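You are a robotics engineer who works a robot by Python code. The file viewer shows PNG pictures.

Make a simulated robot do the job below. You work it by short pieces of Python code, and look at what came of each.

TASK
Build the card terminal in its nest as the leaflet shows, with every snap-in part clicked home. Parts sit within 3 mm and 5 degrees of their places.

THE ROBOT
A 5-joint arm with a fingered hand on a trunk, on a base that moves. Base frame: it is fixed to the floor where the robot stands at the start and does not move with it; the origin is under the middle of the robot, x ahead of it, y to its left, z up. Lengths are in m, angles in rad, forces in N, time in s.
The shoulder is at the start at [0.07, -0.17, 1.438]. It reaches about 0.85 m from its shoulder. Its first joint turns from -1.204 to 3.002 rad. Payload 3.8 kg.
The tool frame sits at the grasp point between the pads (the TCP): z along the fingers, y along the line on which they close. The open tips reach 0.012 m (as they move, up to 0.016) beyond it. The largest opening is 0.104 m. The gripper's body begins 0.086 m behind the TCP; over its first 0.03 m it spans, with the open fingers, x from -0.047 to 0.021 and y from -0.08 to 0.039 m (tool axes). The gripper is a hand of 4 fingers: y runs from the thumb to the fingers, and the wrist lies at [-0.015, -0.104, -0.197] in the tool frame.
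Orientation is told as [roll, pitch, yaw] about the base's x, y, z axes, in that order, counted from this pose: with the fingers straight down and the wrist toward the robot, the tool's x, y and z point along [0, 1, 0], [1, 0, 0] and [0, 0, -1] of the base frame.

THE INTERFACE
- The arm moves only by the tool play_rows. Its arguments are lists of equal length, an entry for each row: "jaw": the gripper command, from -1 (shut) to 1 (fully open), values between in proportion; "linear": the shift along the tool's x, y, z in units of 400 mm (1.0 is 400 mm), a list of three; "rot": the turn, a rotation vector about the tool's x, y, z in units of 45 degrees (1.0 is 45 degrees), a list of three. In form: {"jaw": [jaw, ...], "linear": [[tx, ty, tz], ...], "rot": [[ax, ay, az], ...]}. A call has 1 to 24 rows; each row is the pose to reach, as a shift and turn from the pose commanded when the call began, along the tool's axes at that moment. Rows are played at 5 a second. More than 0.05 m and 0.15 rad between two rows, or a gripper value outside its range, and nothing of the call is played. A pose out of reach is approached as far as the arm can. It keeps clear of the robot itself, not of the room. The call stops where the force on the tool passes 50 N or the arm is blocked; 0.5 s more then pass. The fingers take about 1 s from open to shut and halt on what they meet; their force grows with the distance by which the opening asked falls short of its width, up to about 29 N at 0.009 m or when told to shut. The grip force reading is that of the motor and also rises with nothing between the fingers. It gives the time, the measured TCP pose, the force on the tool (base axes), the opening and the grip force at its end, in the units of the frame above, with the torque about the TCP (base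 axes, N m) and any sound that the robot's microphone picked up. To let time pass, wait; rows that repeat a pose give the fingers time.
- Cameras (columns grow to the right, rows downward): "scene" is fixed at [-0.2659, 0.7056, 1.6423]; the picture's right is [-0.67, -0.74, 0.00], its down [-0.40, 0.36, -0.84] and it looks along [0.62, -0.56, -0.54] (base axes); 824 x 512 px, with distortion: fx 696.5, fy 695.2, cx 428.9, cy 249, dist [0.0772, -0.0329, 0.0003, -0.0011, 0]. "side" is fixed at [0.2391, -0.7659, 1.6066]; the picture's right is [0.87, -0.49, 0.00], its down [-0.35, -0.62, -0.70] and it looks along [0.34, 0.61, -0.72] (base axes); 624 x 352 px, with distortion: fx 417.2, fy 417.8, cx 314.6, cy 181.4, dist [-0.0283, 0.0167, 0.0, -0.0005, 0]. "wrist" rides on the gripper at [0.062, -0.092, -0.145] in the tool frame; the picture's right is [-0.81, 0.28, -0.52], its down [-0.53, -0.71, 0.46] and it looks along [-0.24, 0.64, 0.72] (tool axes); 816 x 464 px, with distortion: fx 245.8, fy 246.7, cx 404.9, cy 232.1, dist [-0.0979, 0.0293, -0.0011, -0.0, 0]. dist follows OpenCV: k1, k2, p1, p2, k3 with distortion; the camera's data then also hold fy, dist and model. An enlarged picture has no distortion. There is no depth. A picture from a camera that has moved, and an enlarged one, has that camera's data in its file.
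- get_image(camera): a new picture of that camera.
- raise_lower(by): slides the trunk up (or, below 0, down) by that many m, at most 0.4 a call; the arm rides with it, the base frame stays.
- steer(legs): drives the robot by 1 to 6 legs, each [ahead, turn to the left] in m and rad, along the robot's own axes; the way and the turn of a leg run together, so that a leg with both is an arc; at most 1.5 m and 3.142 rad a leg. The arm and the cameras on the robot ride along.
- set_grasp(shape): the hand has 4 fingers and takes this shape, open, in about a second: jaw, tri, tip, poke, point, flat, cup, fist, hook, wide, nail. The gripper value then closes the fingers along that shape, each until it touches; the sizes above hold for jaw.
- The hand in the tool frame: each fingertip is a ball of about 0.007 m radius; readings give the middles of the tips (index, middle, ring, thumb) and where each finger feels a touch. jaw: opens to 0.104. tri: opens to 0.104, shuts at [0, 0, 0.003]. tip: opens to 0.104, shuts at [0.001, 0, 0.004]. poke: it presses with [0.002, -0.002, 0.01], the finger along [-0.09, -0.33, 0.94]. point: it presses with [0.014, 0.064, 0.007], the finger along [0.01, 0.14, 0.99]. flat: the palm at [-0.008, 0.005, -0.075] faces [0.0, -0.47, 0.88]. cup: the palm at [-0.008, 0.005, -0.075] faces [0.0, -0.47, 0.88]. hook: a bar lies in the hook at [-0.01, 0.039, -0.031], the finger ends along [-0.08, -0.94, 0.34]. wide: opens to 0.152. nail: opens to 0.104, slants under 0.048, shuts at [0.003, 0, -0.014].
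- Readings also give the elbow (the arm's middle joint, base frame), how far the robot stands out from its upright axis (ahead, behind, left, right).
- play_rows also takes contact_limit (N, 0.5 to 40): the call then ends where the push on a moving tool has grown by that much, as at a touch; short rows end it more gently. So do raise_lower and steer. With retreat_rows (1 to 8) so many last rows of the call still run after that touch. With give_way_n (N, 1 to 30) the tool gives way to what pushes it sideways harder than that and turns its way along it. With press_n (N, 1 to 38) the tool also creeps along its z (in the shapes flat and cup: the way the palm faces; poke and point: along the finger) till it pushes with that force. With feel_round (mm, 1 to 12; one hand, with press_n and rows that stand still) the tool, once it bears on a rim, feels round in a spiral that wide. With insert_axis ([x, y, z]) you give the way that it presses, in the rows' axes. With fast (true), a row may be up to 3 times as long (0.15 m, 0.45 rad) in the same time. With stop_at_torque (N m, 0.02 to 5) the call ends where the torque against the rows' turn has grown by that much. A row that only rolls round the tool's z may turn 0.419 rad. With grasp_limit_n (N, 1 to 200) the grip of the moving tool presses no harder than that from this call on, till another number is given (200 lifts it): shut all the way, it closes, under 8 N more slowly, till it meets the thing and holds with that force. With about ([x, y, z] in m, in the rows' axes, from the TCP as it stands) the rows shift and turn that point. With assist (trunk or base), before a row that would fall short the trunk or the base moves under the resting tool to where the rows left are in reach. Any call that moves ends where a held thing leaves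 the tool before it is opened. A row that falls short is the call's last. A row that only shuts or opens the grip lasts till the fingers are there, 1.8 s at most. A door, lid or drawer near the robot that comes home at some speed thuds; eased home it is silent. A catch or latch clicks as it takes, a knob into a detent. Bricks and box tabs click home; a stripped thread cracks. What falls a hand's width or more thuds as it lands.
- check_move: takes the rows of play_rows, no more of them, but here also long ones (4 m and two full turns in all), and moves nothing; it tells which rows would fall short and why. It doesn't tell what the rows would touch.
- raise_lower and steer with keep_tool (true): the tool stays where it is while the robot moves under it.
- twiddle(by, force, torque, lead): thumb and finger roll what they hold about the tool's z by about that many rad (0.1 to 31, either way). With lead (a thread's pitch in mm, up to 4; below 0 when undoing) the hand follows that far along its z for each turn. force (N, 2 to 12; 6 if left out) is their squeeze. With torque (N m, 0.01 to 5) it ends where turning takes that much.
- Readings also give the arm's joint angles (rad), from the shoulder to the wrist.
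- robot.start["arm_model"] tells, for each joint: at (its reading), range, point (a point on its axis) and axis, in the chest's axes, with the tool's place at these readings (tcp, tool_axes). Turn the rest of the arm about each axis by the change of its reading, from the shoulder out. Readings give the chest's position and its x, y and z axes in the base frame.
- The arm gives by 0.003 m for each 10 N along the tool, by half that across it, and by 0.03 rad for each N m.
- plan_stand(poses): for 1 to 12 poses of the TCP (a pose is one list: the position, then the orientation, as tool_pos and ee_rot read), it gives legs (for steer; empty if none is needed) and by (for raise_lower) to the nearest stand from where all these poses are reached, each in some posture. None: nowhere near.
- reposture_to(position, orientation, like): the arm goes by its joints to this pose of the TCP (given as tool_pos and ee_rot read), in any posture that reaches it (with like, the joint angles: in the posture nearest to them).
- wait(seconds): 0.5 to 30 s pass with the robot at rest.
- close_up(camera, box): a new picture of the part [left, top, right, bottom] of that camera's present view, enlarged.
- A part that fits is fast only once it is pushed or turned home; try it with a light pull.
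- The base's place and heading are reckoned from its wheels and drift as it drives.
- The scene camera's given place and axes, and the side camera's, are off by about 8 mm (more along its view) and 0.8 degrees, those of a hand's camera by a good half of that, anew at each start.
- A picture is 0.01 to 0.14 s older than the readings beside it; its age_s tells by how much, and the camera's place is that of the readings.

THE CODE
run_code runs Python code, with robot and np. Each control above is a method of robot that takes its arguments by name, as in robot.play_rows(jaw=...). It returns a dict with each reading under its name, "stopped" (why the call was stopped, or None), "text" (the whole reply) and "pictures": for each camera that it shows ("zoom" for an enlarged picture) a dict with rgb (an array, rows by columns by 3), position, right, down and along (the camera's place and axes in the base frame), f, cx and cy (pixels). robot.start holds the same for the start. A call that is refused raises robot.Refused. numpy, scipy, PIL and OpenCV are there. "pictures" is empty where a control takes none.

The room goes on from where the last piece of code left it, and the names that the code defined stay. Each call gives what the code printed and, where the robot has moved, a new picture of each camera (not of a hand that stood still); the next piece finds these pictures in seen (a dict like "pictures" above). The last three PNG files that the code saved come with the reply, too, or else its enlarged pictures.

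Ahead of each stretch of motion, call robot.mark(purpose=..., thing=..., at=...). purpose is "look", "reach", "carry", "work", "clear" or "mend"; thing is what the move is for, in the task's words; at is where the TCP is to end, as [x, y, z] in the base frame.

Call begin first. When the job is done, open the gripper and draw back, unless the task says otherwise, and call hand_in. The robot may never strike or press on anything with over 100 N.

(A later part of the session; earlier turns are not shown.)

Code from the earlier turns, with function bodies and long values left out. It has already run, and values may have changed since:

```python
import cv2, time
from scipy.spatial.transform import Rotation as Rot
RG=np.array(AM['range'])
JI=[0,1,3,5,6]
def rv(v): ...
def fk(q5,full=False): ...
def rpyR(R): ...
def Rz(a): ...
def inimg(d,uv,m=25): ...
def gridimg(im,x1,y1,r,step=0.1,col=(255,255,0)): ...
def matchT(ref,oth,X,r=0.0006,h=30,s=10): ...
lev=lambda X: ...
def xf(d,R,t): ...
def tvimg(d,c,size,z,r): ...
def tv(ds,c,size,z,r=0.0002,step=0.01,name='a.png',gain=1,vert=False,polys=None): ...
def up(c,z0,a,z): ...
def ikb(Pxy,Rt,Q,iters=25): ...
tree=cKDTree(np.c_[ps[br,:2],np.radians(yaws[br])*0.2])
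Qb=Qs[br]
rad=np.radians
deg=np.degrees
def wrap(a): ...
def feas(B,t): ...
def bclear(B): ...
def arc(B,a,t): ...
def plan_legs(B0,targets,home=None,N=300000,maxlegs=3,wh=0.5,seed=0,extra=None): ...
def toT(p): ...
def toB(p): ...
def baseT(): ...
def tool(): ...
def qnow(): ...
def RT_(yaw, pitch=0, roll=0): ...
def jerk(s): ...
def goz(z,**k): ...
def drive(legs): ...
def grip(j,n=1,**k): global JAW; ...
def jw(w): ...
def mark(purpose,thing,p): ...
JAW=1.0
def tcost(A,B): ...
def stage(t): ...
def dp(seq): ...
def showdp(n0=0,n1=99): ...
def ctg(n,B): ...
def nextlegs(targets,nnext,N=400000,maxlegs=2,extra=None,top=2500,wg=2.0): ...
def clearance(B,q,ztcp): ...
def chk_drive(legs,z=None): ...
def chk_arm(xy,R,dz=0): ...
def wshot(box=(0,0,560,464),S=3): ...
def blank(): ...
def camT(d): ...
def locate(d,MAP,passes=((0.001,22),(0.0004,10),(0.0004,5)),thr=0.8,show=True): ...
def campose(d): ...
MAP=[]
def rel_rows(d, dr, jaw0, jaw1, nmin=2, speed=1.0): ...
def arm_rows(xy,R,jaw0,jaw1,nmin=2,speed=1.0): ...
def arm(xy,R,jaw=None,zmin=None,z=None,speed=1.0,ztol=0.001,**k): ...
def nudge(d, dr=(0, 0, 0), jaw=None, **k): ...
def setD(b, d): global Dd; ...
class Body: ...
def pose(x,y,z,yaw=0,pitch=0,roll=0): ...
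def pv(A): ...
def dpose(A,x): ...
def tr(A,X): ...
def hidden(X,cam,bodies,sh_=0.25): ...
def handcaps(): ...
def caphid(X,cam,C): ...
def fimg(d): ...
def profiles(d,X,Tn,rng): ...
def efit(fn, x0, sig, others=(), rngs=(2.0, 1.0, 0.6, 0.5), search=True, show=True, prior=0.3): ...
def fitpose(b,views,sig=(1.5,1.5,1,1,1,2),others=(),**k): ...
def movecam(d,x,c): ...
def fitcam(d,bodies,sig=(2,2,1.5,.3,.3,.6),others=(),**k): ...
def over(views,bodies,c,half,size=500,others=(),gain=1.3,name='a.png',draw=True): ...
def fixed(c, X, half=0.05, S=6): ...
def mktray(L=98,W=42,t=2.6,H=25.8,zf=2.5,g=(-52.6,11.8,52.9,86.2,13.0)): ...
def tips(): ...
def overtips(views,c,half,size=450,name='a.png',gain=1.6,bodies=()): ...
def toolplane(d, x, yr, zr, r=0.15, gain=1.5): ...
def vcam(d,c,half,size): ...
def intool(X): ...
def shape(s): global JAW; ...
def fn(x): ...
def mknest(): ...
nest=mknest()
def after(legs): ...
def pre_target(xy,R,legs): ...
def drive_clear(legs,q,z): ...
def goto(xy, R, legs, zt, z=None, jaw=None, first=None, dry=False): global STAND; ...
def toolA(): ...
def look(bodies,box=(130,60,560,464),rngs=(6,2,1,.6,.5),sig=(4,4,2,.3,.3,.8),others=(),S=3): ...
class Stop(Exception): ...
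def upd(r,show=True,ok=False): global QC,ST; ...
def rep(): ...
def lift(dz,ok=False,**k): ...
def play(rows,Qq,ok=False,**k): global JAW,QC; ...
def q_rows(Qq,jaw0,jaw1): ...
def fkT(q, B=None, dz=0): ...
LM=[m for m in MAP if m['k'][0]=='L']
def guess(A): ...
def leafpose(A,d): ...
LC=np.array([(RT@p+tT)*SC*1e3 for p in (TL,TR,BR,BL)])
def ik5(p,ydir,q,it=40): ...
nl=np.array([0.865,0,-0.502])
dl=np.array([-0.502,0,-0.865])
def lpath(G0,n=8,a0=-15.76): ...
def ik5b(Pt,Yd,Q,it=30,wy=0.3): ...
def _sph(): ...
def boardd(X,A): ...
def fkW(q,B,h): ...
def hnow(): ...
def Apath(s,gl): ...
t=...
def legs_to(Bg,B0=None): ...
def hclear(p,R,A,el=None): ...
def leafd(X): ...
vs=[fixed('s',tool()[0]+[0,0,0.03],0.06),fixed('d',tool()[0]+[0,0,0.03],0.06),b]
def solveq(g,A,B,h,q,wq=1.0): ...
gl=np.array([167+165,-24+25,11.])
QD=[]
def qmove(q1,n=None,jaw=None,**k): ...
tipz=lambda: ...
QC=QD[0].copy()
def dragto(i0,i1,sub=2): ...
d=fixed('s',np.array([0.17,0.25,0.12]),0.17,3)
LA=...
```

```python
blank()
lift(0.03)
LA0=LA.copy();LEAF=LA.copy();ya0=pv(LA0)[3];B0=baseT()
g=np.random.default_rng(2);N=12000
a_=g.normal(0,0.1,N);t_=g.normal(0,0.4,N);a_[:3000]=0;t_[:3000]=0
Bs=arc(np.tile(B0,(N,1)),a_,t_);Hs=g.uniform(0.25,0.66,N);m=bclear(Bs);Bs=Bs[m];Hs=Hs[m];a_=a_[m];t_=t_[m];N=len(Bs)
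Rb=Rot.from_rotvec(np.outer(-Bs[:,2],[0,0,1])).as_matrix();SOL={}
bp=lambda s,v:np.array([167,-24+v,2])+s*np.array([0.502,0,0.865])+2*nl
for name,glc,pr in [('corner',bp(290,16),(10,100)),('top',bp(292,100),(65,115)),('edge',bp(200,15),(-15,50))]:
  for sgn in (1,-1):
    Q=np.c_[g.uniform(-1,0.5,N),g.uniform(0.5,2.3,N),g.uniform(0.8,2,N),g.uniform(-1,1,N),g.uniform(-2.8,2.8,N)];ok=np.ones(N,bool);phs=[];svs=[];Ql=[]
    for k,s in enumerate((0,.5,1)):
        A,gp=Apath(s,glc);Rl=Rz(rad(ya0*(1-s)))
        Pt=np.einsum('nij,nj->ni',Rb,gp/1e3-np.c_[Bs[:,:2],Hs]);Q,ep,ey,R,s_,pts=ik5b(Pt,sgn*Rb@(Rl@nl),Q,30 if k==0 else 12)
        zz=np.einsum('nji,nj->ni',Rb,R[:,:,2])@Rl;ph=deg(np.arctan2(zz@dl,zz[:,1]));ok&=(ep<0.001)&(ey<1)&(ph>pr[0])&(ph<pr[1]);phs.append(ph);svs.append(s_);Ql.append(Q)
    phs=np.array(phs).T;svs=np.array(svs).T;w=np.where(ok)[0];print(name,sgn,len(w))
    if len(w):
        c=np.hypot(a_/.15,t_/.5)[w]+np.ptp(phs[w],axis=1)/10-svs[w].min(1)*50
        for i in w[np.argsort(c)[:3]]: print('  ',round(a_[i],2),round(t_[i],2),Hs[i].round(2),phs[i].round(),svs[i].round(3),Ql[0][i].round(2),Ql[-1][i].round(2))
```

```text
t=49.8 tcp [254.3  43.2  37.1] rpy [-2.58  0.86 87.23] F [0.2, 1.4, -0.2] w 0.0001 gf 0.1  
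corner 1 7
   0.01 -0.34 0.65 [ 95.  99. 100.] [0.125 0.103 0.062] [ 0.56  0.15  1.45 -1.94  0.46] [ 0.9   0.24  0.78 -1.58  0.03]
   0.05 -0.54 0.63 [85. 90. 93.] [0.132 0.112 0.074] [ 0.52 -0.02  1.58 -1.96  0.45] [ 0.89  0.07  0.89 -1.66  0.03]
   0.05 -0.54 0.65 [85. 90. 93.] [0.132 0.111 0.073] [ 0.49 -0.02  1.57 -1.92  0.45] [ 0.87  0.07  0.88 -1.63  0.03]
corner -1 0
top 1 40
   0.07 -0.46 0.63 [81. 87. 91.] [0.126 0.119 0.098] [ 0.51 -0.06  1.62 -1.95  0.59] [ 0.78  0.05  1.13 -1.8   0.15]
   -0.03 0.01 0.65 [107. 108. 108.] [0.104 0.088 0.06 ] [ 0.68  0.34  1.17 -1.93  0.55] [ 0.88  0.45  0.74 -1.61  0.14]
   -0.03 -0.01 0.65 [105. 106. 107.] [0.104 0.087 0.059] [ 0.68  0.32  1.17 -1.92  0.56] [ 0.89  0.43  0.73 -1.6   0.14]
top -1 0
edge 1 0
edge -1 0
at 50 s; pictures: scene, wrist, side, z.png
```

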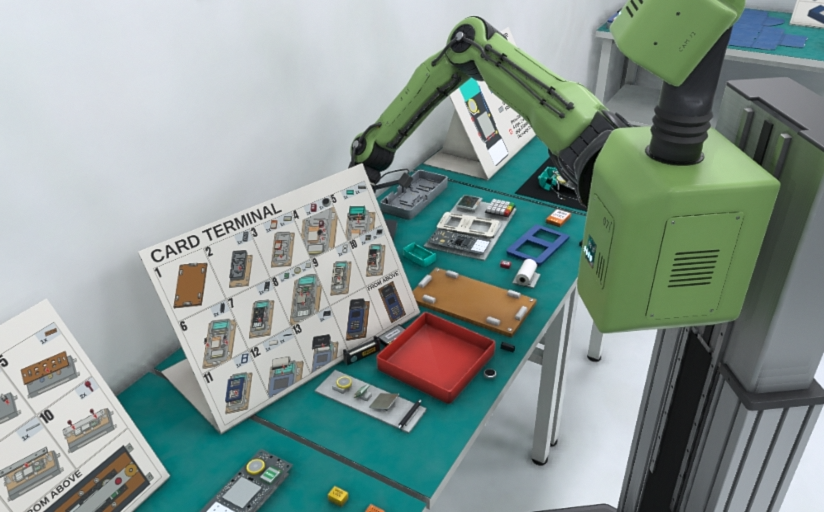

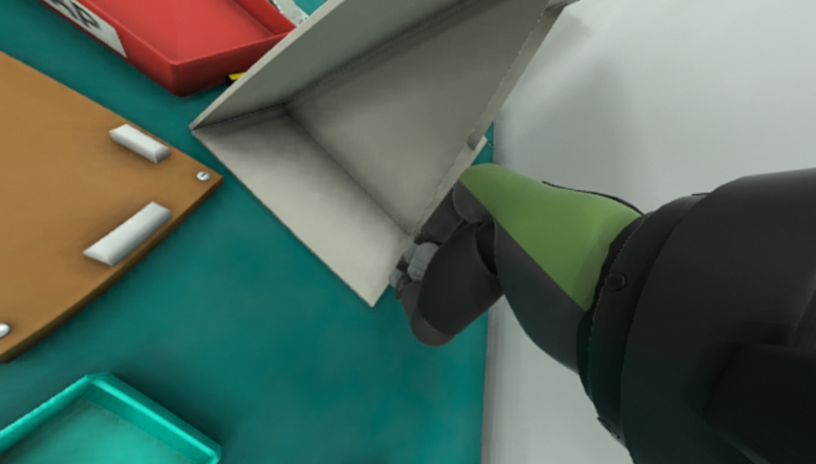

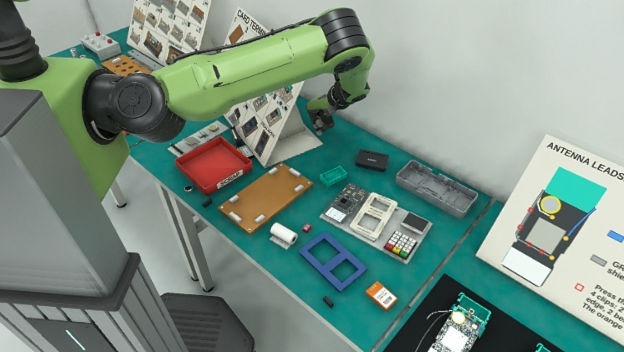

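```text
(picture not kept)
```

```python
blank()
g=np.random.default_rng(3);N=16000
a_=g.normal(0,0.1,N);t_=g.normal(0,0.4,N);a_[:3000]=0;t_[:3000]=0;a_[3000:7000]=0
Bs=arc(np.tile(B0,(N,1)),a_,t_);Hs=g.uniform(0.35,0.655,N);m=bclear(Bs);Bs=Bs[m];Hs=Hs[m];a_=a_[m];t_=t_[m];N=len(Bs)
Rb=Rot.from_rotvec(np.outer(-Bs[:,2],[0,0,1])).as_matrix()
for v in (130,180):
  for til in (5,15):
    glc=bp(290,v);nn=np.array([np.cos(rad(til)),0,-np.sin(rad(til))]);dd_=np.array([-np.sin(rad(til)),0,-np.cos(rad(til))])
    Q=np.c_[g.uniform(-1,1,N),g.uniform(-0.2,1.5,N),g.uniform(0.8,2,N),g.uniform(-2,0,N),g.uniform(-1,2,N)];ok=np.ones(N,bool);phs=[];svs=[];Ql=[]
    for k,s in enumerate((0,.5,1)):
        A,gp=Apath(s,glc);Rl=Rz(rad(ya0*(1-s)))
        Pt=np.einsum('nij,nj->ni',Rb,gp/1e3-np.c_[Bs[:,:2],Hs]);Q,ep,ey,R,s_,pts=ik5b(Pt,Rb@(Rl@nn),Q,30 if k==0 else 12)
        zz=np.einsum('nji,nj->ni',Rb,R[:,:,2])@Rl;ph=deg(np.arctan2(zz@dd_,zz[:,1]));ok&=(ep<0.001)&(ey<1)&(ph>65)&(ph<115);phs.append(ph);svs.append(s_);Ql.append(Q)
    phs=np.array(phs).T;svs=np.array(svs).T;w=np.where(ok)[0];print(v,til,len(w))
    if len(w):
        c=np.hypot(a_/.15,t_/.5)[w]+np.ptp(phs[w],axis=1)/10-svs[w].min(1)*30+np.abs(phs[w,1]-90)/10
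        for i in w[np.argsort(c)[:3]]: print('  ',round(a_[i],2),round(t_[i],2),Hs[i].round(2),phs[i].round(),svs[i].round(3),Ql[0][i].round(2),Ql[-1][i].round(2))
print(hnow(),ST['trunk travel left (down, up)'])
d=wshot((330,0,600,320),4);a=camT(d)
over([a],[nest],(270,150,90),130,600,draw=False)
```

```text
130 5 2899
   -0.06 -0.01 0.49 [80. 90. 98.] [0.125 0.136 0.127] [ 0.67  0.36  1.75 -1.94  0.83] [ 0.82  0.46  1.4  -1.78  0.33]
   -0.01 -0.08 0.52 [79. 90. 99.] [0.121 0.144 0.142] [ 0.53  0.31  1.91 -1.93  0.84] [ 0.68  0.41  1.58 -1.81  0.33]
   -0.06 -0.03 0.49 [79. 89. 97.] [0.124 0.137 0.128] [ 0.67  0.33  1.77 -1.94  0.83] [ 0.82  0.43  1.42 -1.79  0.32]
130 15 1971
   0.0 -0.17 0.55 [82. 90. 97.] [0.127 0.134 0.124] [ 0.59  0.18  1.74 -1.96  0.75] [ 0.76  0.29  1.38 -1.82  0.26]
   0.0 -0.18 0.56 [82. 90. 97.] [0.127 0.134 0.124] [ 0.58  0.18  1.74 -1.95  0.75] [ 0.76  0.28  1.37 -1.81  0.26]
   0.0 -0.18 0.56 [82. 90. 97.] [0.127 0.134 0.124] [ 0.58  0.18  1.74 -1.95  0.75] [ 0.76  0.28  1.37 -1.81  0.26]
180 5 3125
   -0.02 0.04 0.51 [79. 90. 99.] [0.117 0.139 0.141] [ 0.58  0.36  1.84 -1.95  0.91] [ 0.7   0.46  1.58 -1.87  0.4 ]
   0.0 0.01 0.52 [78. 90. 98.] [0.114 0.141 0.144] [ 0.54  0.34  1.9  -1.95  0.91] [ 0.66  0.44  1.64 -1.88  0.41]
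   0.0 0.01 0.52 [79. 90. 99.] [0.113 0.14  0.144] [ 0.52  0.35  1.9  -1.93  0.92] [ 0.64  0.45  1.63 -1.86  0.41]
180 15 2599
   0.0 -0.07 0.55 [82. 91. 97.] [0.12  0.13  0.125] [ 0.62  0.23  1.67 -1.95  0.83] [ 0.76  0.33  1.39 -1.85  0.34]
   0.0 -0.07 0.55 [82. 91. 97.] [0.12  0.13  0.125] [ 0.62  0.23  1.67 -1.95  0.83] [ 0.75  0.33  1.39 -1.85  0.34]
   -0.02 -0.05 0.55 [82. 90. 97.] [0.118 0.126 0.119] [ 0.66  0.23  1.61 -1.92  0.83] [ 0.79  0.33  1.32 -1.81  0.34]
0.3704370903374435 [-0.647, 0.293]
at 50 s; pictures: z.png, a.png
```

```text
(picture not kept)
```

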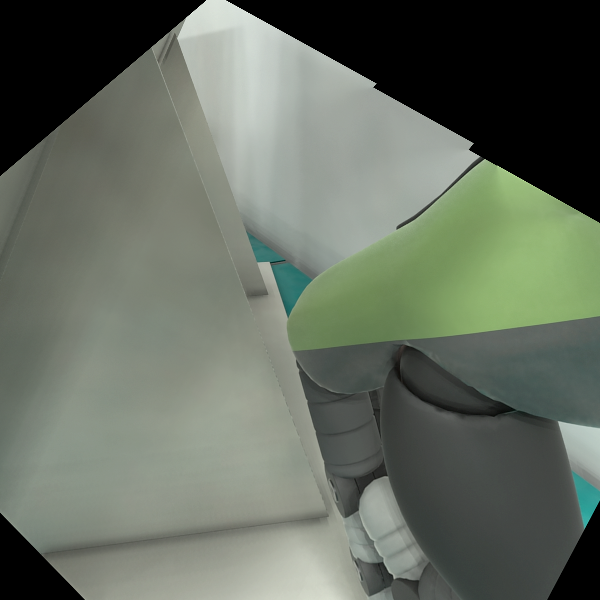

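```python
blank()
Bm=baseT();p,R,el=fkW(QC,Bm,hnow());Bm[:2]+=(tool()[0]-p)[:2]
glc=bp(287,180);til=8;hg=0.53;nn=np.array([np.cos(rad(til)),0,-np.sin(rad(til))])
def gripq(s,q,dz=0):
    A,gp=Apath(s,glc);Rb=Rz(-Bm[2]);return ik5(Rb@(gp/1e3+[0,0,0.003+dz]-[Bm[0],Bm[1],hg]),Rb@Rz(rad(ya0*(1-s)))@nn,q)
QG=[];q=np.array([0.54,0.34,1.9,-1.95,0.91])
for s in np.linspace(0,1,9):
    q,e,s_=gripq(s,q);QG.append(q);p,R,el=fkW(q,Bm,hg);c=hclear(p,R,Apath(s,glc)[0],el)
    if s in(0,.5,1): print((p*1e3).round(),deg(rpyR(R)).round(),q.round(3),round(e,5),c[0][35:].min().round(),c[1].min().round(),(el*1e3).round())
rows,zs,Qq=arm_rows([0.19,-0.08],RT_(80),JAW,JAW);print(zs,[hclear(*fkW(q,Bm,hnow()+0.045)[:2],LA0)[0].min().round() for q in Qq])
qa=Qq[-1]
for hh in (0.62,):
  for s in np.linspace(0,1,11):
    p,R,el=fkW(qa+(QG[0]-qa)*s,Bm,hh);print(round(s,1),(p*1e3).round(),deg(rpyR(R)).round(),[int(c.min()) for c in hclear(p,R,LA0,el)],(el*1e3).round())
```

```text
[254. 216. 252.] [  9.   8. -16.] [ 0.549  0.324  1.848 -1.968  0.886] 0.0 43.0 83.0 [  6.  50. 271.]
[283. 186. 252.] [-1.  8. -8.] [ 0.62   0.377  1.704 -1.948  0.621] 0.0 46.0 46.0 [ 28.  46. 291.]
[313. 156. 252.] [-9.  8. -0.] [ 0.663  0.427  1.589 -1.882  0.385] 0.0 47.0 15.0 [ 42.  37. 305.]
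[ 0.0371  0.0262  0.0018 -0.025  -0.0475 -0.0623 -0.0677] [np.float64(30.0), np.float64(38.0), np.float64(58.0), np.float64(75.0), np.float64(97.0), np.float64(116.0), np.float64(124.0)]
0.0 [190. -80. 182.] [-0.  0. 80.] [77, 147] [  26. -223.  612.]
0.1 [241. -78. 187.] [-10.  -4.  68.] [81, 112] [  -0. -245.  589.]
0.2 [283. -77. 196.] [-17. -10.  55.] [91, 78] [ -23. -256.  557.]
0.3 [314. -74. 205.] [-20. -15.  42.] [101, 52] [ -40. -255.  517.]
0.4 [334. -64. 212.] [-18. -20.  29.] [69, 33] [ -49. -242.  475.]
0.5 [343. -43. 219.] [-14. -21.  15.] [31, 23] [ -52. -216.  434.]
0.6 [343. -10. 226.] [ -8. -20.   3.] [39, 21] [ -47. -178.  397.]
0.7 [335.  36. 239.] [ -3. -15.  -7.] [56, 25] [ -37. -130.  370.]
0.8 [317.  93. 261.] [  2.  -8. -13.] [48, 37] [-23. -74. 353.]
0.9 [291. 155. 295.] [  6.  -0. -16.] [38, 57] [ -8. -13. 350.]
1.0 [254. 216. 342.] [  9.   8. -16.] [60, 82] [  6.  50. 361.]
at 50 s; pictures: z.png
```

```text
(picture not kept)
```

```python
blank()
hg=0.54;QG=[];q=np.array([0.54,0.34,1.9,-1.95,0.91])
for s in np.linspace(0,1,9):
    q,e,s_=gripq(s,q);QG.append(q)
print(QG[0],QG[-1],deg(rpyR(fkW(QG[0],Bm,hg)[1])),deg(rpyR(fkW(QG[-1],Bm,hg)[1])))
print([int(hclear(*fkW(QC,Bm,h)[:2],LA0)[0].min()) for h in np.arange(hnow(),0.66,0.03)])
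def bez(q0_,qm,q1,n):
    s=jerk(np.arange(n+1)/n)[:,None];return (1-s)**2*q0_+2*s*(1-s)*qm+s**2*q1
qm=(QC+QG[0])/2+[0,0,0.35,0,0]
for q in bez(QC,qm,QG[0],10):
    p,R,el=fkW(q,Bm,0.655);print((p*1e3).round(),[int(c.min()) for c in hclear(p,R,LA0,el)])
rows,zs,Qq=arm_rows([0.285,-0.03],RT_(70),JAW,JAW);print(zs,[[int(c.min()) for c in hclear(*fkW(q,Bm,hnow()+0.03)[:2],LA0)] for q in Qq])
```

```text
[ 0.5282  0.3225  1.8412 -1.94    0.8934] [ 0.6448  0.4248  1.5818 -1.858   0.3934] [  9.0758   8.     -16.14  ] [-9.2344  8.     -0.    ]
[51, 37, 23, 18, 9, 9, 10, 16, 20, 38]
[254.  43. 322.] [51, 82]
[263.  44. 325.] [57, 83]
[285.  47. 335.] [79, 71]
[317.  48. 354.] [115, 49]
[347.  44. 375.] [149, 20]
[364.  39. 386.] [159, 5]
[359.  53. 378.] [151, 12]
[336.  94. 363.] [128, 27]
[301. 151. 358.] [93, 53]
[268. 198. 363.] [82, 74]
[254. 216. 367.] [85, 82]
[0.0371 0.0325 0.0244 0.0191 0.0174] [[37, 82], [49, 79], [75, 71], [100, 58], [112, 52]]
at 50 s; pictures: z.png
```

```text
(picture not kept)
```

```python
blank()
qm=(QC+QG[0])/2+[0,0,-0.15,-0.15,0];QP=bez(QC,qm,QG[0],24)
cl=np.array([[c.min() for c in hclear(*fkW(q,Bm,0.655)[:2],LA0,fkW(q,Bm,0.655)[2])] for q in QP]);print(cl.min(0))
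PR=[fk(q) for q in QP];print(max(np.linalg.norm(a[0]-b[0]) for a,b in zip(PR,PR[1:])),max(np.linalg.norm(cv2.Rodrigues(a[1].T@b[1])[0]) for a,b in zip(PR,PR[1:])))
assert cl.min()>25
lift(0.655-hnow())
rows=q_rows(QP,JAW,JAW);t=robot.check_move(**rows)['text'];print(t[:200]);assert t.startswith('every')
play(rows,QP);rep();shape('jaw')
vs=[fixed('s',tool()[0]-[0,0,0.05],0.11,4),fixed('d',tool()[0]-[0,0,0.05],0.11,4)]
overtips(vs,tool()[0]*1e3-[0,0,40],110,450)
```

```text
[ 51.0233 -37.6923]
0.041985471674995806 0.1708505420059354
Traceback (most recent call last):
  File "code59", line 5, in <module>
    assert cl.min()>25
           ^^^^^^^^^^^
AssertionError
at 50 s; pictures: z.png
```

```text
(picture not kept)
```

```python
blank()
best=None;g=np.random.default_rng(0)
def pathc(QP):
    o=[]
    for q in QP:
        p,R,el=fkW(q,Bm,0.655);o.append([c.min() for c in hclear(p,R,LA0,el)])
    return np.array(o)
for i in range(300):
    off=g.normal(0,0.3,5) if i<150 else best[1]+g.normal(0,0.1,5);QP=bez(QC,(QC+QG[0])/2+off,QG[0],12)
    if (QP<RG[JI,0]+0.04).any() or (QP>RG[JI,1]-0.04).any(): continue
    c=min(50,pathc(QP).min())-10*np.linalg.norm(off)
    if best is None or c>best[0]:best=(c,off)
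print(best);QP=bez(QC,(QC+QG[0])/2+best[1],QG[0],200);PR=[fk(q) for q in QP]
st=np.r_[0,np.cumsum([max(np.linalg.norm(a[0]-b[0])/0.046,np.linalg.norm(cv2.Rodrigues(a[1].T@b[1])[0])/0.145) for a,b in zip(PR,PR[1:])])];print(st[-1])
u=np.linspace(0,1,25);u=0.6*u+0.4*jerk(u);QP=np.array([np.interp(u*st[-1],st,QP[:,k]) for k in range(5)]).T
print(pathc(QP).min(0),np.diff(u).max()*st[-1],[(fkW(q,Bm,.655)[0]*1e3).round().tolist() for q in QP[::4]])
```

```text
(np.float64(44.627807137790725), array([-0.2425, -0.2504,  0.2672, -0.013 ,  0.2559]))
16.336016302646314
[49.8468 49.5122] 0.8158554438185052 [[254.0, 43.0, 322.0], [271.0, 28.0, 309.0], [294.0, 14.0, 297.0], [313.0, 10.0, 288.0], [315.0, 43.0, 282.0], [287.0, 143.0, 312.0], [254.0, 216.0, 367.0]]
at 50 s; pictures: z.png
```

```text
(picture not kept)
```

```python
blank()
lift(0.655-hnow())
rows=q_rows(QP,JAW,JAW);t=robot.check_move(**rows)['text'];print(t[:200]);assert t.startswith('every')
play(rows,QP);rep();shape('jaw')
vs=[fixed('s',tool()[0]-[0,0,0.05],0.11,4),fixed('d',tool()[0]-[0,0,0.05],0.11,4)]
overtips(vs,tool()[0]*1e3-[0,0,40],110,450)
```

```text
t=53.5 tcp [256.2  42.2 323.1] rpy [-2.58  0.86 87.34] F [-0.3, 0.6, -0.4] w 0.0001 gf 0.0  
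every row is in reach
fingertips at the last pose, as now bent (base frame): [[0.651, 0.23, 1.187], [0.655, 0.211, 1.234], [0.654, 0.194, 1.24], [0.654, 0.227, 1.231]]
t=58.8 tcp [254.1 217.4 368.7] rpy [  9.22   7.68 -15.73] F [-0.2, 0.7, -0.1] w 0.0001 gf 0.0  
t=59.7 tcp [253.3 216.5 368.4] rpy [  9.22   7.68 -15.73] F [-0.1, 0.4, 0.7] w 0.0946 gf 0.0  
[[0.0037, 0.056, 0.0037], [-0.0106, 0.0509, 0.0043], [-0.0272, 0.0548, 0.0002], [0.0003, -0.0568, 0.0026]]
at 60 s; pictures: scene, wrist, side, z.png, a.png
```

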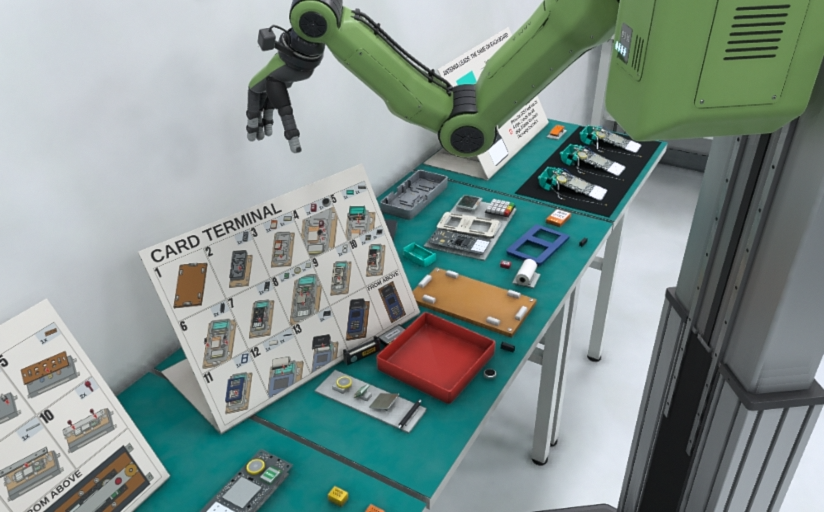

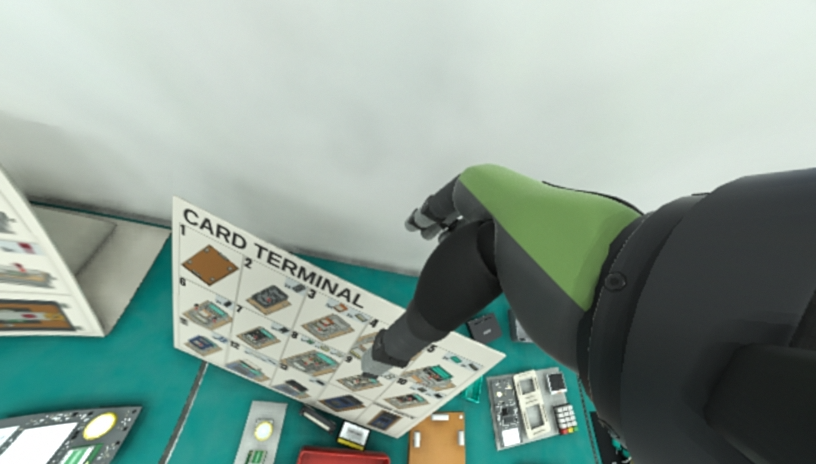

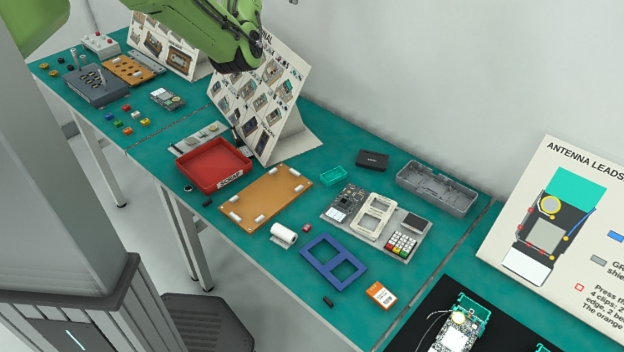

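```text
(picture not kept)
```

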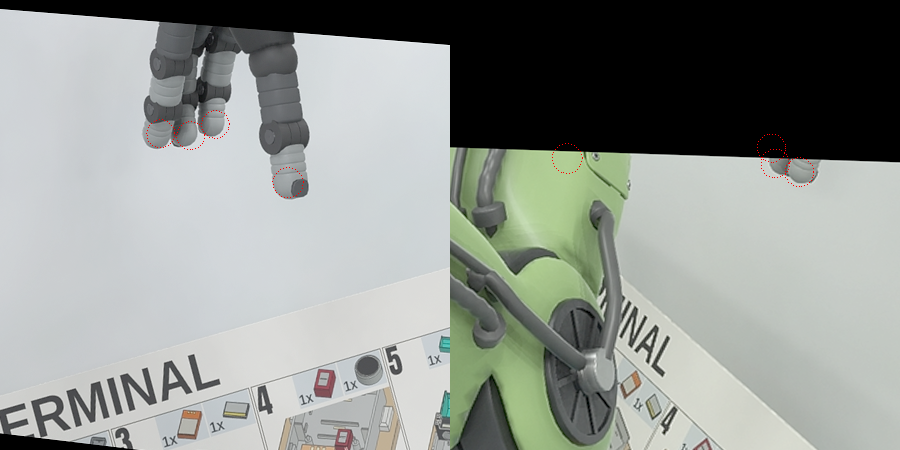

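```python
blank()
mark('mend','leaflet',[0.313,0.156,0.254])
lift(-0.117);grip(-1,1,grasp_limit_n=16);print(ST['fingertips'],ST.get('touch'))
lift(0.004)
QD=QG;dragto(0,4,2)
d=fixed('s',np.array([0.2,0.22,0.12]),0.17,3)
def leaf2(d,ss):
    for s in ss:
      for pit in (0,-3,3):
        try:
            A,gp=Apath(s,glc);Rp=rv(A[:3,1]*rad(pit));A[:3,3]=gp+Rp@(A[:3,3]-gp);A[:3,:3]=Rp@A[:3,:3]
            A=leafpose(A,d);print(pv(A),tr(A,LC).round(0)[2:],'centre off',(tr(A,np.array([[255,188,90.]]))-[255,188,90]).round());return A
        except Exception as e: pass
LA=leaf2(d,(0.5,0.4,0.25,0));blank()
```

```text
t=61.8 tcp [253.4 217.3 252.7] rpy [  9.22   7.68 -15.73] F [-0.1, 0.9, -0.5] w 0.0979 gf 0.1  
t=67.1 tcp [253.6 216.8 251.6] rpy [  9.22   7.68 -15.62] F [-0.6, 0.1, -0.4] w 0.0282 gf 15.8  {'mean force': [0.01, 0.09, -0.06]}
[[0.0056, 0.04, 0.0074], [-0.0103, 0.0115, 0.0035], [-0.0289, 0.0255, 0.0002], [0.0007, -0.0003, 0.0004]] [None, [-0.0115, 0.0059, 0.0018], None, [0.0004, 0.0031, 0.003]]
t=68.0 tcp [254.8 216.8 254.8] rpy [  8.88   7.91 -15.62] F [-0.3, 0.9, -1.4] w 0.0283 gf 15.9  
t=70.1 tcp [283.1 188.6 255.7] rpy [-1.32  8.02 -7.48] F [-1.5, 1.5, -0.8] w 0.0275 gf 16.0  
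[0.0056, 0.04, 0.0074] [322.0568 188.9452 242.6465]
located: n 172 inl 172 med px 0.11 sd [0.55 0.58 0.14 0.44 0.43 0.24]
[-63.28 137.58  10.03 -17.05   1.47   1.16] [[ 91.  65.  11.]
 [213. 468.  25.]] centre off [[-18.  52.   7.]]
at 70 s; pictures: scene, wrist, side, z.png
```

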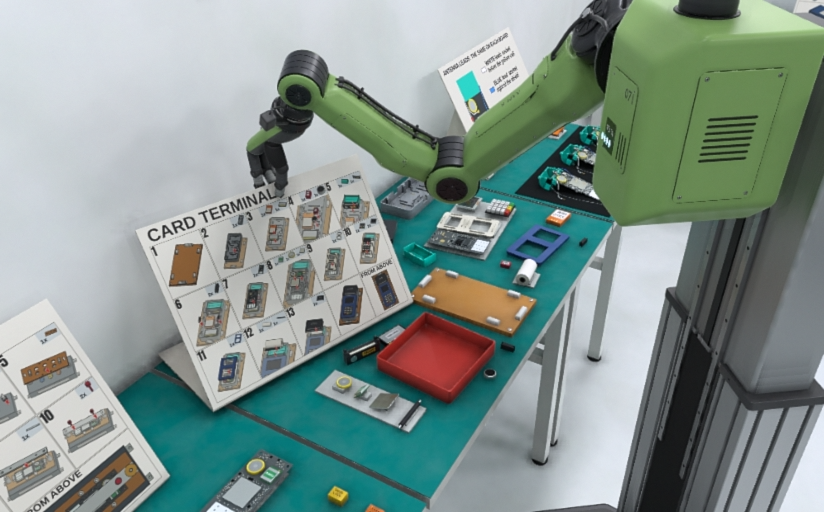

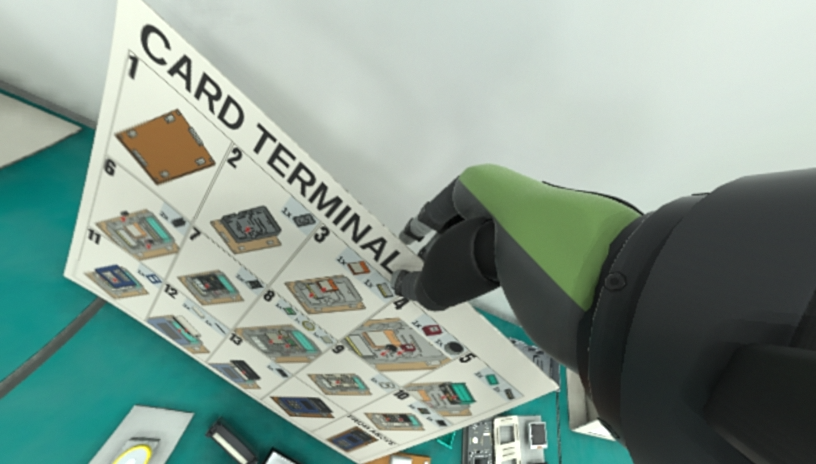

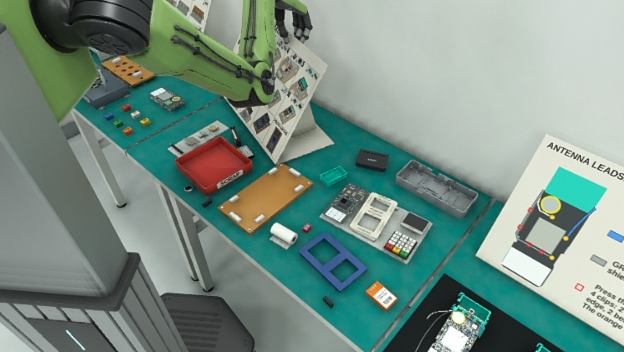

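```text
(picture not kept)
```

```python
blank()
p0,R0_=fkW(QC,Bm,hnow());QD=[QC.copy()];q=QC.copy();Rb=Rz(-Bm[2]);hh=hnow()
for s in np.linspace(0,1,5)[1:]:
    q,e,s_=ik5(Rb@(p0+s*np.array([-0.008,-0.052,0.001])-[Bm[0],Bm[1],hh]),Rb@Rz(rad(-3*s))@R0_[:,1],q);QD.append(q)
print(q,e);dragto(0,4,2)
lift(-0.005);grip(-0.1,3)
d=fixed('s',np.array([0.2,0.2,0.12]),0.17,3)
A=LA.copy();A[:3,3]+=[-8,-52,0]
try: LA=leafpose(A,d)
except Exception as e:
    A=pose(0,0,0,-16);A[:3,3]=np.r_[tool()[0][:2]*1e3,0]-A[:3,:3]@np.r_[glc[:2],0];LA=leafpose(A,d)
print(pv(LA),tr(LA,LC).round(0)[2:],'centre off',(tr(LA,np.array([[255,188,90.]]))-[255,188,90]).round(),ST['fingertips']);blank()
```

```text
Traceback (most recent call last):
  File "code63", line 2, in <module>
    p0,R0_=fkW(QC,Bm,hnow());QD=[QC.copy()];q=QC.copy();Rb=Rz(-Bm[2]);hh=hnow()
    ^^^^^^
ValueError: too many values to unpack (expected 2)
at 70 s; pictures: z.png
```

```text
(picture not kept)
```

```python
blank()
p0,R0_,_=fkW(QC,Bm,hnow());QD=[QC.copy()];q=QC.copy();Rb=Rz(-Bm[2]);hh=hnow()
for s in np.linspace(0,1,5)[1:]:
    q,e,s_=ik5(Rb@(p0+s*np.array([-0.008,-0.052,0.001])-[Bm[0],Bm[1],hh]),Rb@Rz(rad(-3*s))@R0_[:,1],q);QD.append(q)
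print(q,e);assert e<1e-4 and (q>RG[JI,0]+.02).all();dragto(0,4,2)
lift(-0.005);grip(-0.1,3)
d=fixed('s',np.array([0.2,0.2,0.12]),0.17,3)
A=LA.copy();A[:3,3]+=[-8,-52,0]
try: LA=leafpose(A,d)
except Exception as e:
    A=pose(0,0,0,-16);A[:3,3]=np.r_[tool()[0][:2]*1e3,0]-A[:3,:3]@np.r_[glc[:2],0];LA=leafpose(A,d)
print(pv(LA),tr(LA,LC).round(0)[2:],'centre off',(tr(LA,np.array([[255,188,90.]]))-[255,188,90]).round(),ST['fingertips']);blank()
```

```text
[ 0.5519  0.4622  1.7557 -2.0051  0.6079] 7.588980131571331e-08
Traceback (most recent call last):
  File "code64", line 5, in <module>
    print(q,e);assert e<1e-4 and (q>RG[JI,0]+.02).all();dragto(0,4,2)
                      ^^^^^^^^^^^^^^^^^^^^^^^^^^^^^^^^^
AssertionError
at 70 s; pictures: z.png
```

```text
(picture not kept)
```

```python
blank()
QD=[QC.copy()];q=QC.copy()
for s in np.linspace(0,1,5)[1:]:
    t_=rad(8-5*s);q,e,s_=ik5(Rb@(p0+s*np.array([-0.008,-0.052,0.001])-[Bm[0],Bm[1],hh]),Rb@Rz(rad(-8.07-1*s))@[np.cos(t_),0,-np.sin(t_)],q);QD.append(q)
print(q,e,p0);assert e<1e-4 and (q>RG[JI,0]+.02).all();dragto(0,4,2)
lift(-0.005);grip(-0.1,3)
d=fixed('s',np.array([0.2,0.2,0.12]),0.17,3)
A=LA.copy();A[:3,3]+=[-8,-52,0]
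try: LA=leafpose(A,d)
except Exception as e:
    A=pose(0,0,0,-16);A[:3,3]=np.r_[tool()[0][:2]*1e3,0]-A[:3,:3]@np.r_[glc[:2],0];LA=leafpose(A,d)
print(pv(LA),tr(LA,LC).round(0)[2:],'centre off',(tr(LA,np.array([[255,188,90.]]))-[255,188,90]).round(),ST['fingertips']);blank()
```

```text
[ 0.4871  0.4776  1.8414 -1.9361  0.6334] 2.1816920266651193e-07 [0.2833 0.186  0.2557]
t=72.1 tcp [275.1 145.2 265.4] rpy [-4.81  2.29 -7.94] F [-9.2, 12.5, 8.9] w 0.0291 gf 15.7  
[0.0056, 0.04, 0.0074] [315.0962 144.6039 255.9443]
t=72.9 tcp [275.3 135.2 254.1] rpy [-5.5   2.69 -8.57] F [0.4, -0.8, 2.1] w 0.0277 gf 16.6  
t=77.0 tcp [275.7 137.6 255.1] rpy [-5.39  2.81 -8.46] F [-0.4, -0.2, 0.7] w 0.047 gf 0.1  {'mean force': [-0.09, -0.12, 0.02]}
located: n 173 inl 173 med px 0.1 sd [0.55 0.59 0.15 0.44 0.43 0.24]
[-59.95  96.11  15.85 -16.47   1.87  -0.57] [[ 95.  25.  17.]
 [213. 430.  18.]] centre off [[-14.  16.   6.]] [[0.0061, 0.0297, 0.0034], [-0.0112, 0.0306, 0.0038], [-0.0277, 0.0306, -0.0008], [0.0002, -0.0304, 0.0026]]
at 77 s; pictures: scene, wrist, side, z.png
```

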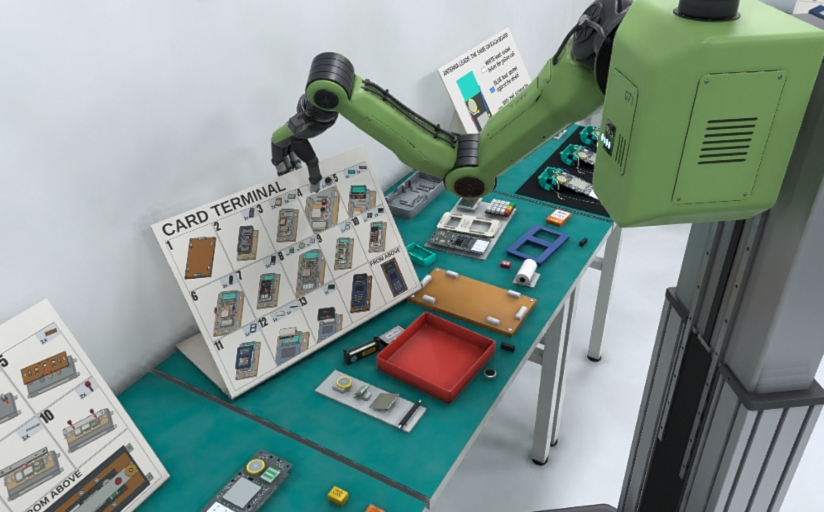

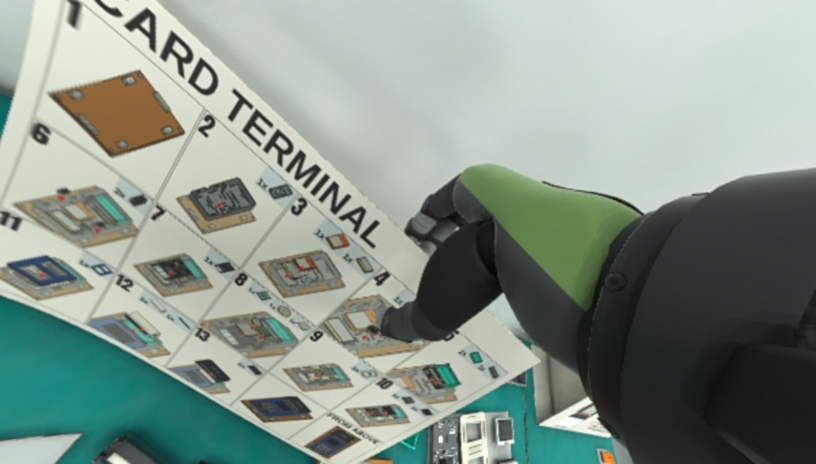

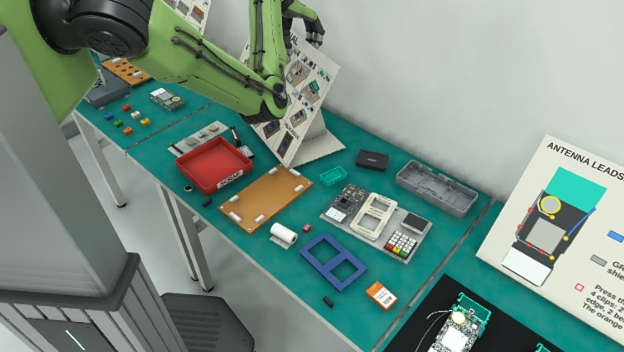

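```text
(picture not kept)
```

```python
blank()
lib=r'''
def pathc(QP,B,h,A):
    o=[]
    for q in QP:
        p,R,el=fkW(q,B,h);c1,c2=hclear(p,R,A,el);o.append([c1.min(),c2.min(),min(p[2]*1e3-50,el[2]*1e3-120)])
    return np.array(o)
def swing(q1,B,h,A,want=45):
    best=None;g=np.random.default_rng(0)
    for i in range(300):
        off=g.normal(0,0.35,5)*(i>0) if i<150 or best is None else best[1]+g.normal(0,0.1,5);QP=bez(QC,(QC+q1)/2+off,q1,14)
        if (QP<RG[JI,0]+0.03).any() or (QP>RG[JI,1]-0.03).any(): continue
        c=min(want,pathc(QP[1:],B,h,A).min())-10*np.linalg.norm(off)
        if best is None or c>best[0]:best=(c,off)
    QP=bez(QC,(QC+q1)/2+best[1],q1,200);PR=[fk(q) for q in QP]
    st=np.r_[0,np.cumsum([max(np.linalg.norm(a[0]-b[0])/0.046,np.linalg.norm(cv2.Rodrigues(a[1].T@b[1])[0])/0.145) for a,b in zip(PR,PR[1:])])]
    n=min(24,int(st[-1]*1.25)+1);u=np.linspace(0,1,n+1);k=min(0.4,2*(n/st[-1]-1)*0.9);u=(1-k)*u+k*jerk(u);QP=np.array([np.interp(u*st[-1],st,QP[:,k]) for k in range(5)]).T
    print('rows',n,'clear',pathc(QP,B,h,A).min(0).round(),'step',(np.diff(u).max()*st[-1]).round(2));return QP
def ikdown(xy,R,B=None):
    B=baseT() if B is None else B;Rb=Rz(-B[2]);p=Rb@np.r_[np.array(xy)-B[:2],0];w=deg(rpyR(Rb@R)[2])
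    i=tree.query([p[0],p[1],rad(w)*0.2])[1];Q,e,s,z,_,_=ikb(p[None,:2],(Rb@R)[None],Qb[i][None]);return Q[0],e[0],s[0],z[0]
'''
open('lib9.py','w').write(lib);exec(lib)
LEAF=LA.copy()
for yw in (45,60):
  for xy in [(0.05,0.075),(0.17,0.02)]: print(ikdown(xy,RT_(yw),Bm))
q1=ikdown((0.045,0.075),RT_(50),Bm)[0]
QP=swing(q1,Bm,0.655,LA);print([(fkW(q,Bm,.655)[0]*1e3).round().tolist() for q in QP[::3]])
print([int(hclear(*fkW(q1,Bm,h)[:2],LA)[0].min()) for h in np.arange(0.655,0.42,-0.03)],fkW(q1,Bm,.655)[0])
```

```text
(array([-0.9295,  1.5682,  2.4301, -0.7787,  1.4612]), np.float64(1.3898172443292638e-16), np.float64(0.05102049718135001), np.float64(-0.3873890744551493))
(array([-0.9216,  1.6667,  1.951 , -0.2992,  1.5599]), np.float64(1.3913691718998675e-16), np.float64(0.09066645788489386), np.float64(-0.42395099765140354))
(array([-0.9569,  1.5972,  2.3141, -0.5089,  1.2761]), np.float64(1.1347370408964352e-16), np.float64(0.07365884004399013), np.float64(-0.40573150509574907))
(array([-0.9322,  1.6999,  1.8556, -0.0485,  1.3817]), np.float64(1.4005824622850223e-16), np.float64(0.11471744548968532), np.float64(-0.42384490528188007))
rows 14 clear [ 50.  60. 210.] step 0.94
[[275.0, 134.0, 368.0], [293.0, 51.0, 352.0], [275.0, 14.0, 347.0], [198.0, 47.0, 311.0], [98.0, 71.0, 273.0]]
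[162, 146, 130, 114, 98, 82, 66, 51] [0.045  0.075  0.2603]
at 77 s; pictures: z.png
```

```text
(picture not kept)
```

```python
blank()
q1=ikdown((0.055,0.075),RT_(60),Bm)[0];QP=swing(q1,Bm,0.655,LA)
mark('mend','leaflet',[0.055,0.075,0.05])
lift(0.655-hnow());rows=q_rows(QP,JAW,-0.9);play(rows,QP);rep()
goz(0.05)
print(tips().round(),hclear(*tool(),LA)[0].min())
Ai=np.linalg.inv(LA);print('local',tr(Ai,tips())-[167,-24,0])
vs=[fixed('s',tool()[0],0.08,4),fixed('d',tool()[0],0.08,4)]
overtips(vs,tool()[0]*1e3+[20,0,0],90,500,bodies=[nest])
```

```text
rows 16 clear [ 48.  53. 199.] step 0.91
t=79.0 tcp [276.7 136.8 367.5] rpy [-5.39  2.81 -8.46] F [-0.1, -0.3, -0.3] w 0.047 gf 0.1  
t=82.6 tcp [ 55.4  74.5 248.6] rpy [-0.11 -0.23 60.7 ] F [0.1, -0.2, 0.1] w 0.0082 gf 13.8  
t=85.2 tcp [57.6 75.4 49.9] rpy [-0.11 -0.23 60.7 ] F [-0.3, -0.3, 0.8] w 0.0061 gf 0.0  
[[57. 87. 46.]
 [72. 78. 46.]
 [85. 71. 51.]
 [53. 66. 47.]] 40.87650685714583
local [[-52.9181  48.1841  34.2473]
 [-36.5651  43.8483  34.2695]
 [-21.8164  40.8904  39.6571]
 [-51.1638  27.1567  34.7275]]
at 85 s; pictures: scene, wrist, side, z.png, a.png
```

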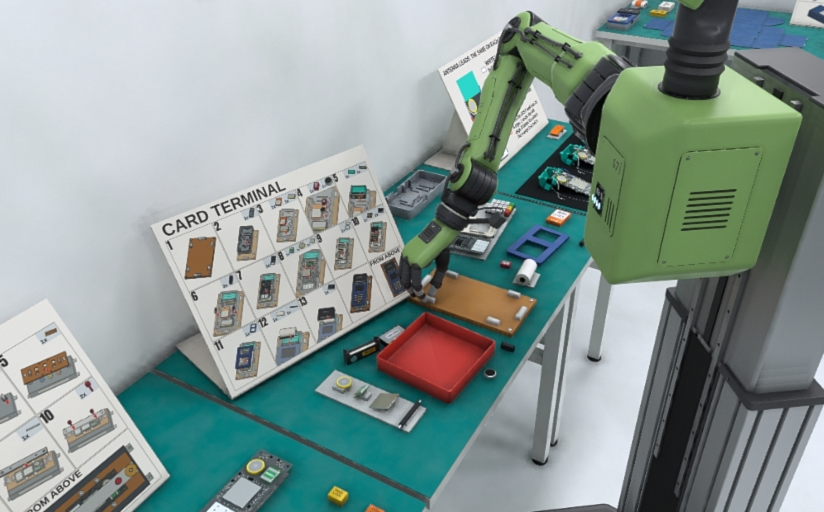

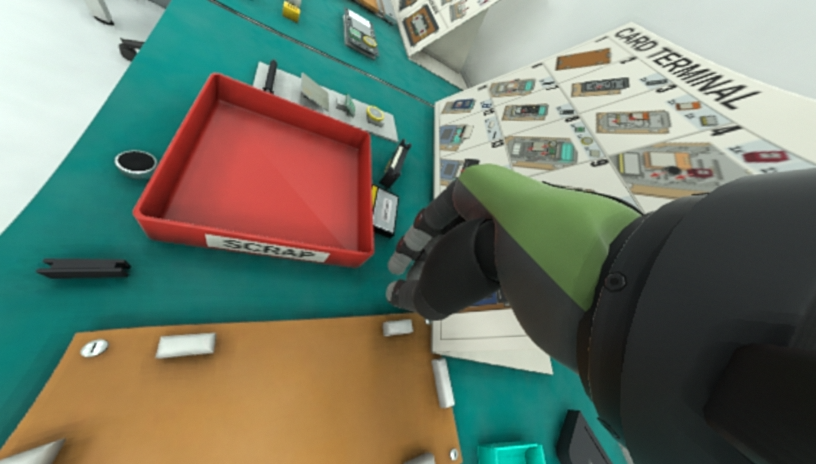

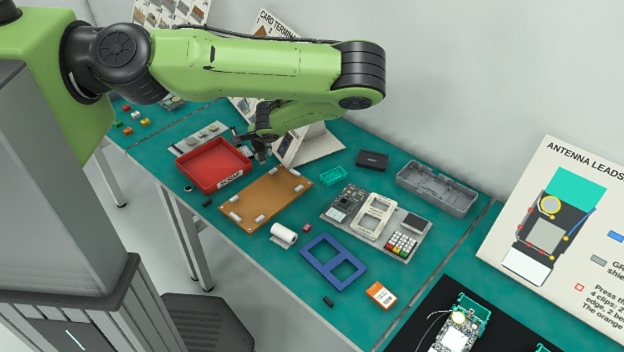

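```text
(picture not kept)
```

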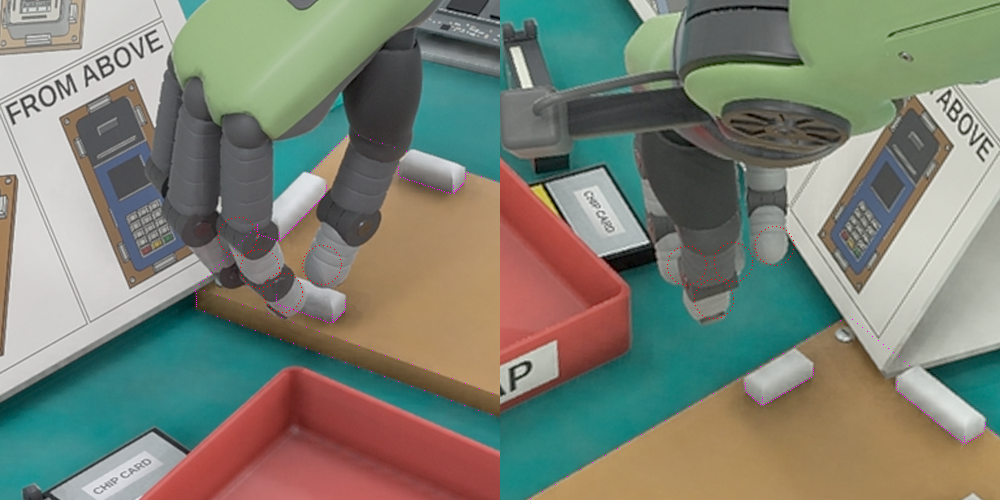

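```python
blank()
def slide(d,n=6,**k):
    B=baseT();hh=hnow();p0,R0_,_=fkW(QC,B,hh);Rb=Rz(-B[2]);Qq=[QC.copy()];q=QC.copy()
    for s in np.linspace(0,1,n+1)[1:]:
        q,e,s_=ik5(Rb@(p0+s*np.array(d)/1e3-[B[0],B[1],hh]),Rb@R0_[:,1],q);Qq.append(q);assert e<1e-4
    r=play(q_rows(Qq,JAW,JAW),np.array(Qq),**k);rep();return r
slide([98,-24,0],10,contact_limit=10,ok=True);print(tips().round())
d=fixed('s',np.array([0.22,0.22,0.12]),0.17,3)
for ya,t in ((-2,(172,0)),(-5,(165,5)),(-9,(145,12)),(-15,(100,25))):
    A=pose(0,0,0,ya);A[:3,3]=np.r_[t,0]-A[:3,:3]@np.r_[LC[2,:2],0]
    try: LA=leafpose(A,d);break
    except Exception as e: pass
print(pv(LA),tr(LA,LC).round(0)[2:],'centre off',(tr(LA,np.array([[255,188,90.]]))-[255,188,90]).round());blank()
```

```text
t=89.7 tcp [155.6  52.   51. ] rpy [-6.36 -0.23 60.64] F [-1.4, -1.3, 0.2] w 0.0062 gf 0.1  
[[156.  63.  47.]
 [170.  55.  48.]
 [183.  48.  55.]
 [151.  43.  48.]]
located: n 168 inl 168 med px 0.1 sd [0.48 0.46 0.17 0.33 0.36 0.23]
[-11.18  42.91  -0.21  -7.49  -0.07   0.01] [[153.  -3.   6.]
 [206. 415.  12.]] centre off [[11.  8.  0.]]
at 90 s; pictures: scene, wrist, side, z.png
```

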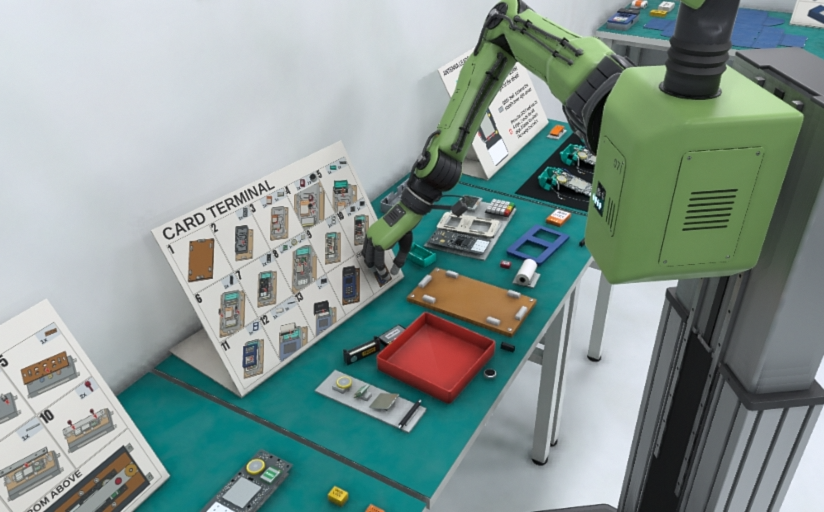

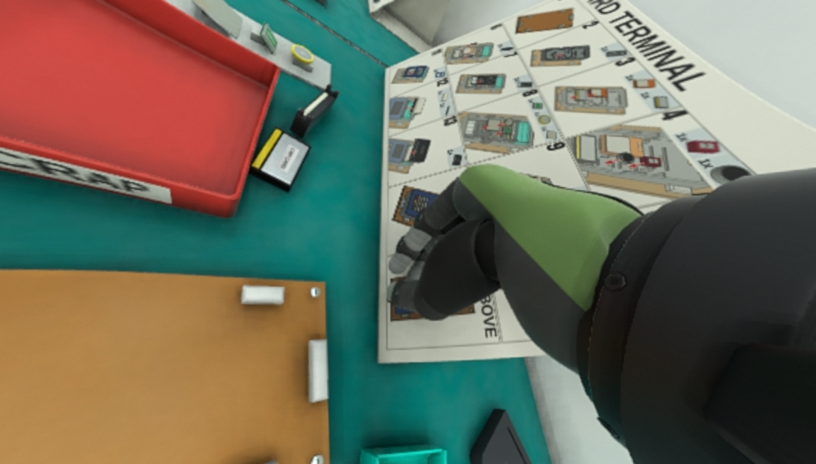

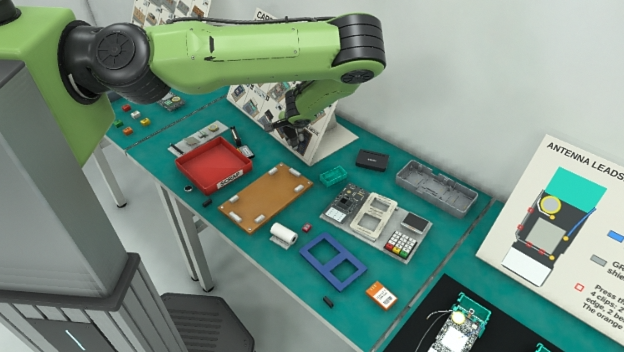

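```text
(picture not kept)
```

```python
blank()
LEAF=LA.copy()
for m in MAP:
    if m['k'][0]!='L': m['on']=False
def locleaf(d):
    Ai=np.linalg.inv(LEAF);b=locate(xf(d,Ai[:3,:3],Ai[:3,3]/1e3),LM)
    return None if b is None else xf(b,LEAF[:3,:3],LEAF[:3,3]/1e3)
mark('mend','bottom shell',[0.3065,-0.307,0.016])
slide([-30,-5,0],2)
rows,zs,Qq=arm_rows([0.3065,-0.307],RT_(1.3),JAW,JAW);pre=0.07-zs.min();print(zs.round(3),pre,[round(clearance(baseT(),q,z+pre),3) for q,z in zip(Qq,zs)],Qq[-1])
```

```text
t=90.6 tcp [126.5  46.5  50. ] rpy [-14.09   0.    60.53] F [-0.4, 0.5, 0.0] w 0.0062 gf 0.1  
[ 0.05   0.045  0.031  0.012 -0.007 -0.022 -0.031 -0.031 -0.024 -0.01   0.006  0.023  0.036  0.042] 0.10113508487394313 [np.float64(0.069), np.float64(0.063), np.float64(0.045), np.float64(0.019), np.float64(-0.012), np.float64(0.001), np.float64(0.047), np.float64(0.091), np.float64(0.068), np.float64(0.048), np.float64(0.031), np.float64(0.018), np.float64(0.01), np.float64(0.007)] [-1.0199  1.5489  0.9744  0.2314  2.0828]
at 91 s; pictures: scene, wrist, side, z.png
```

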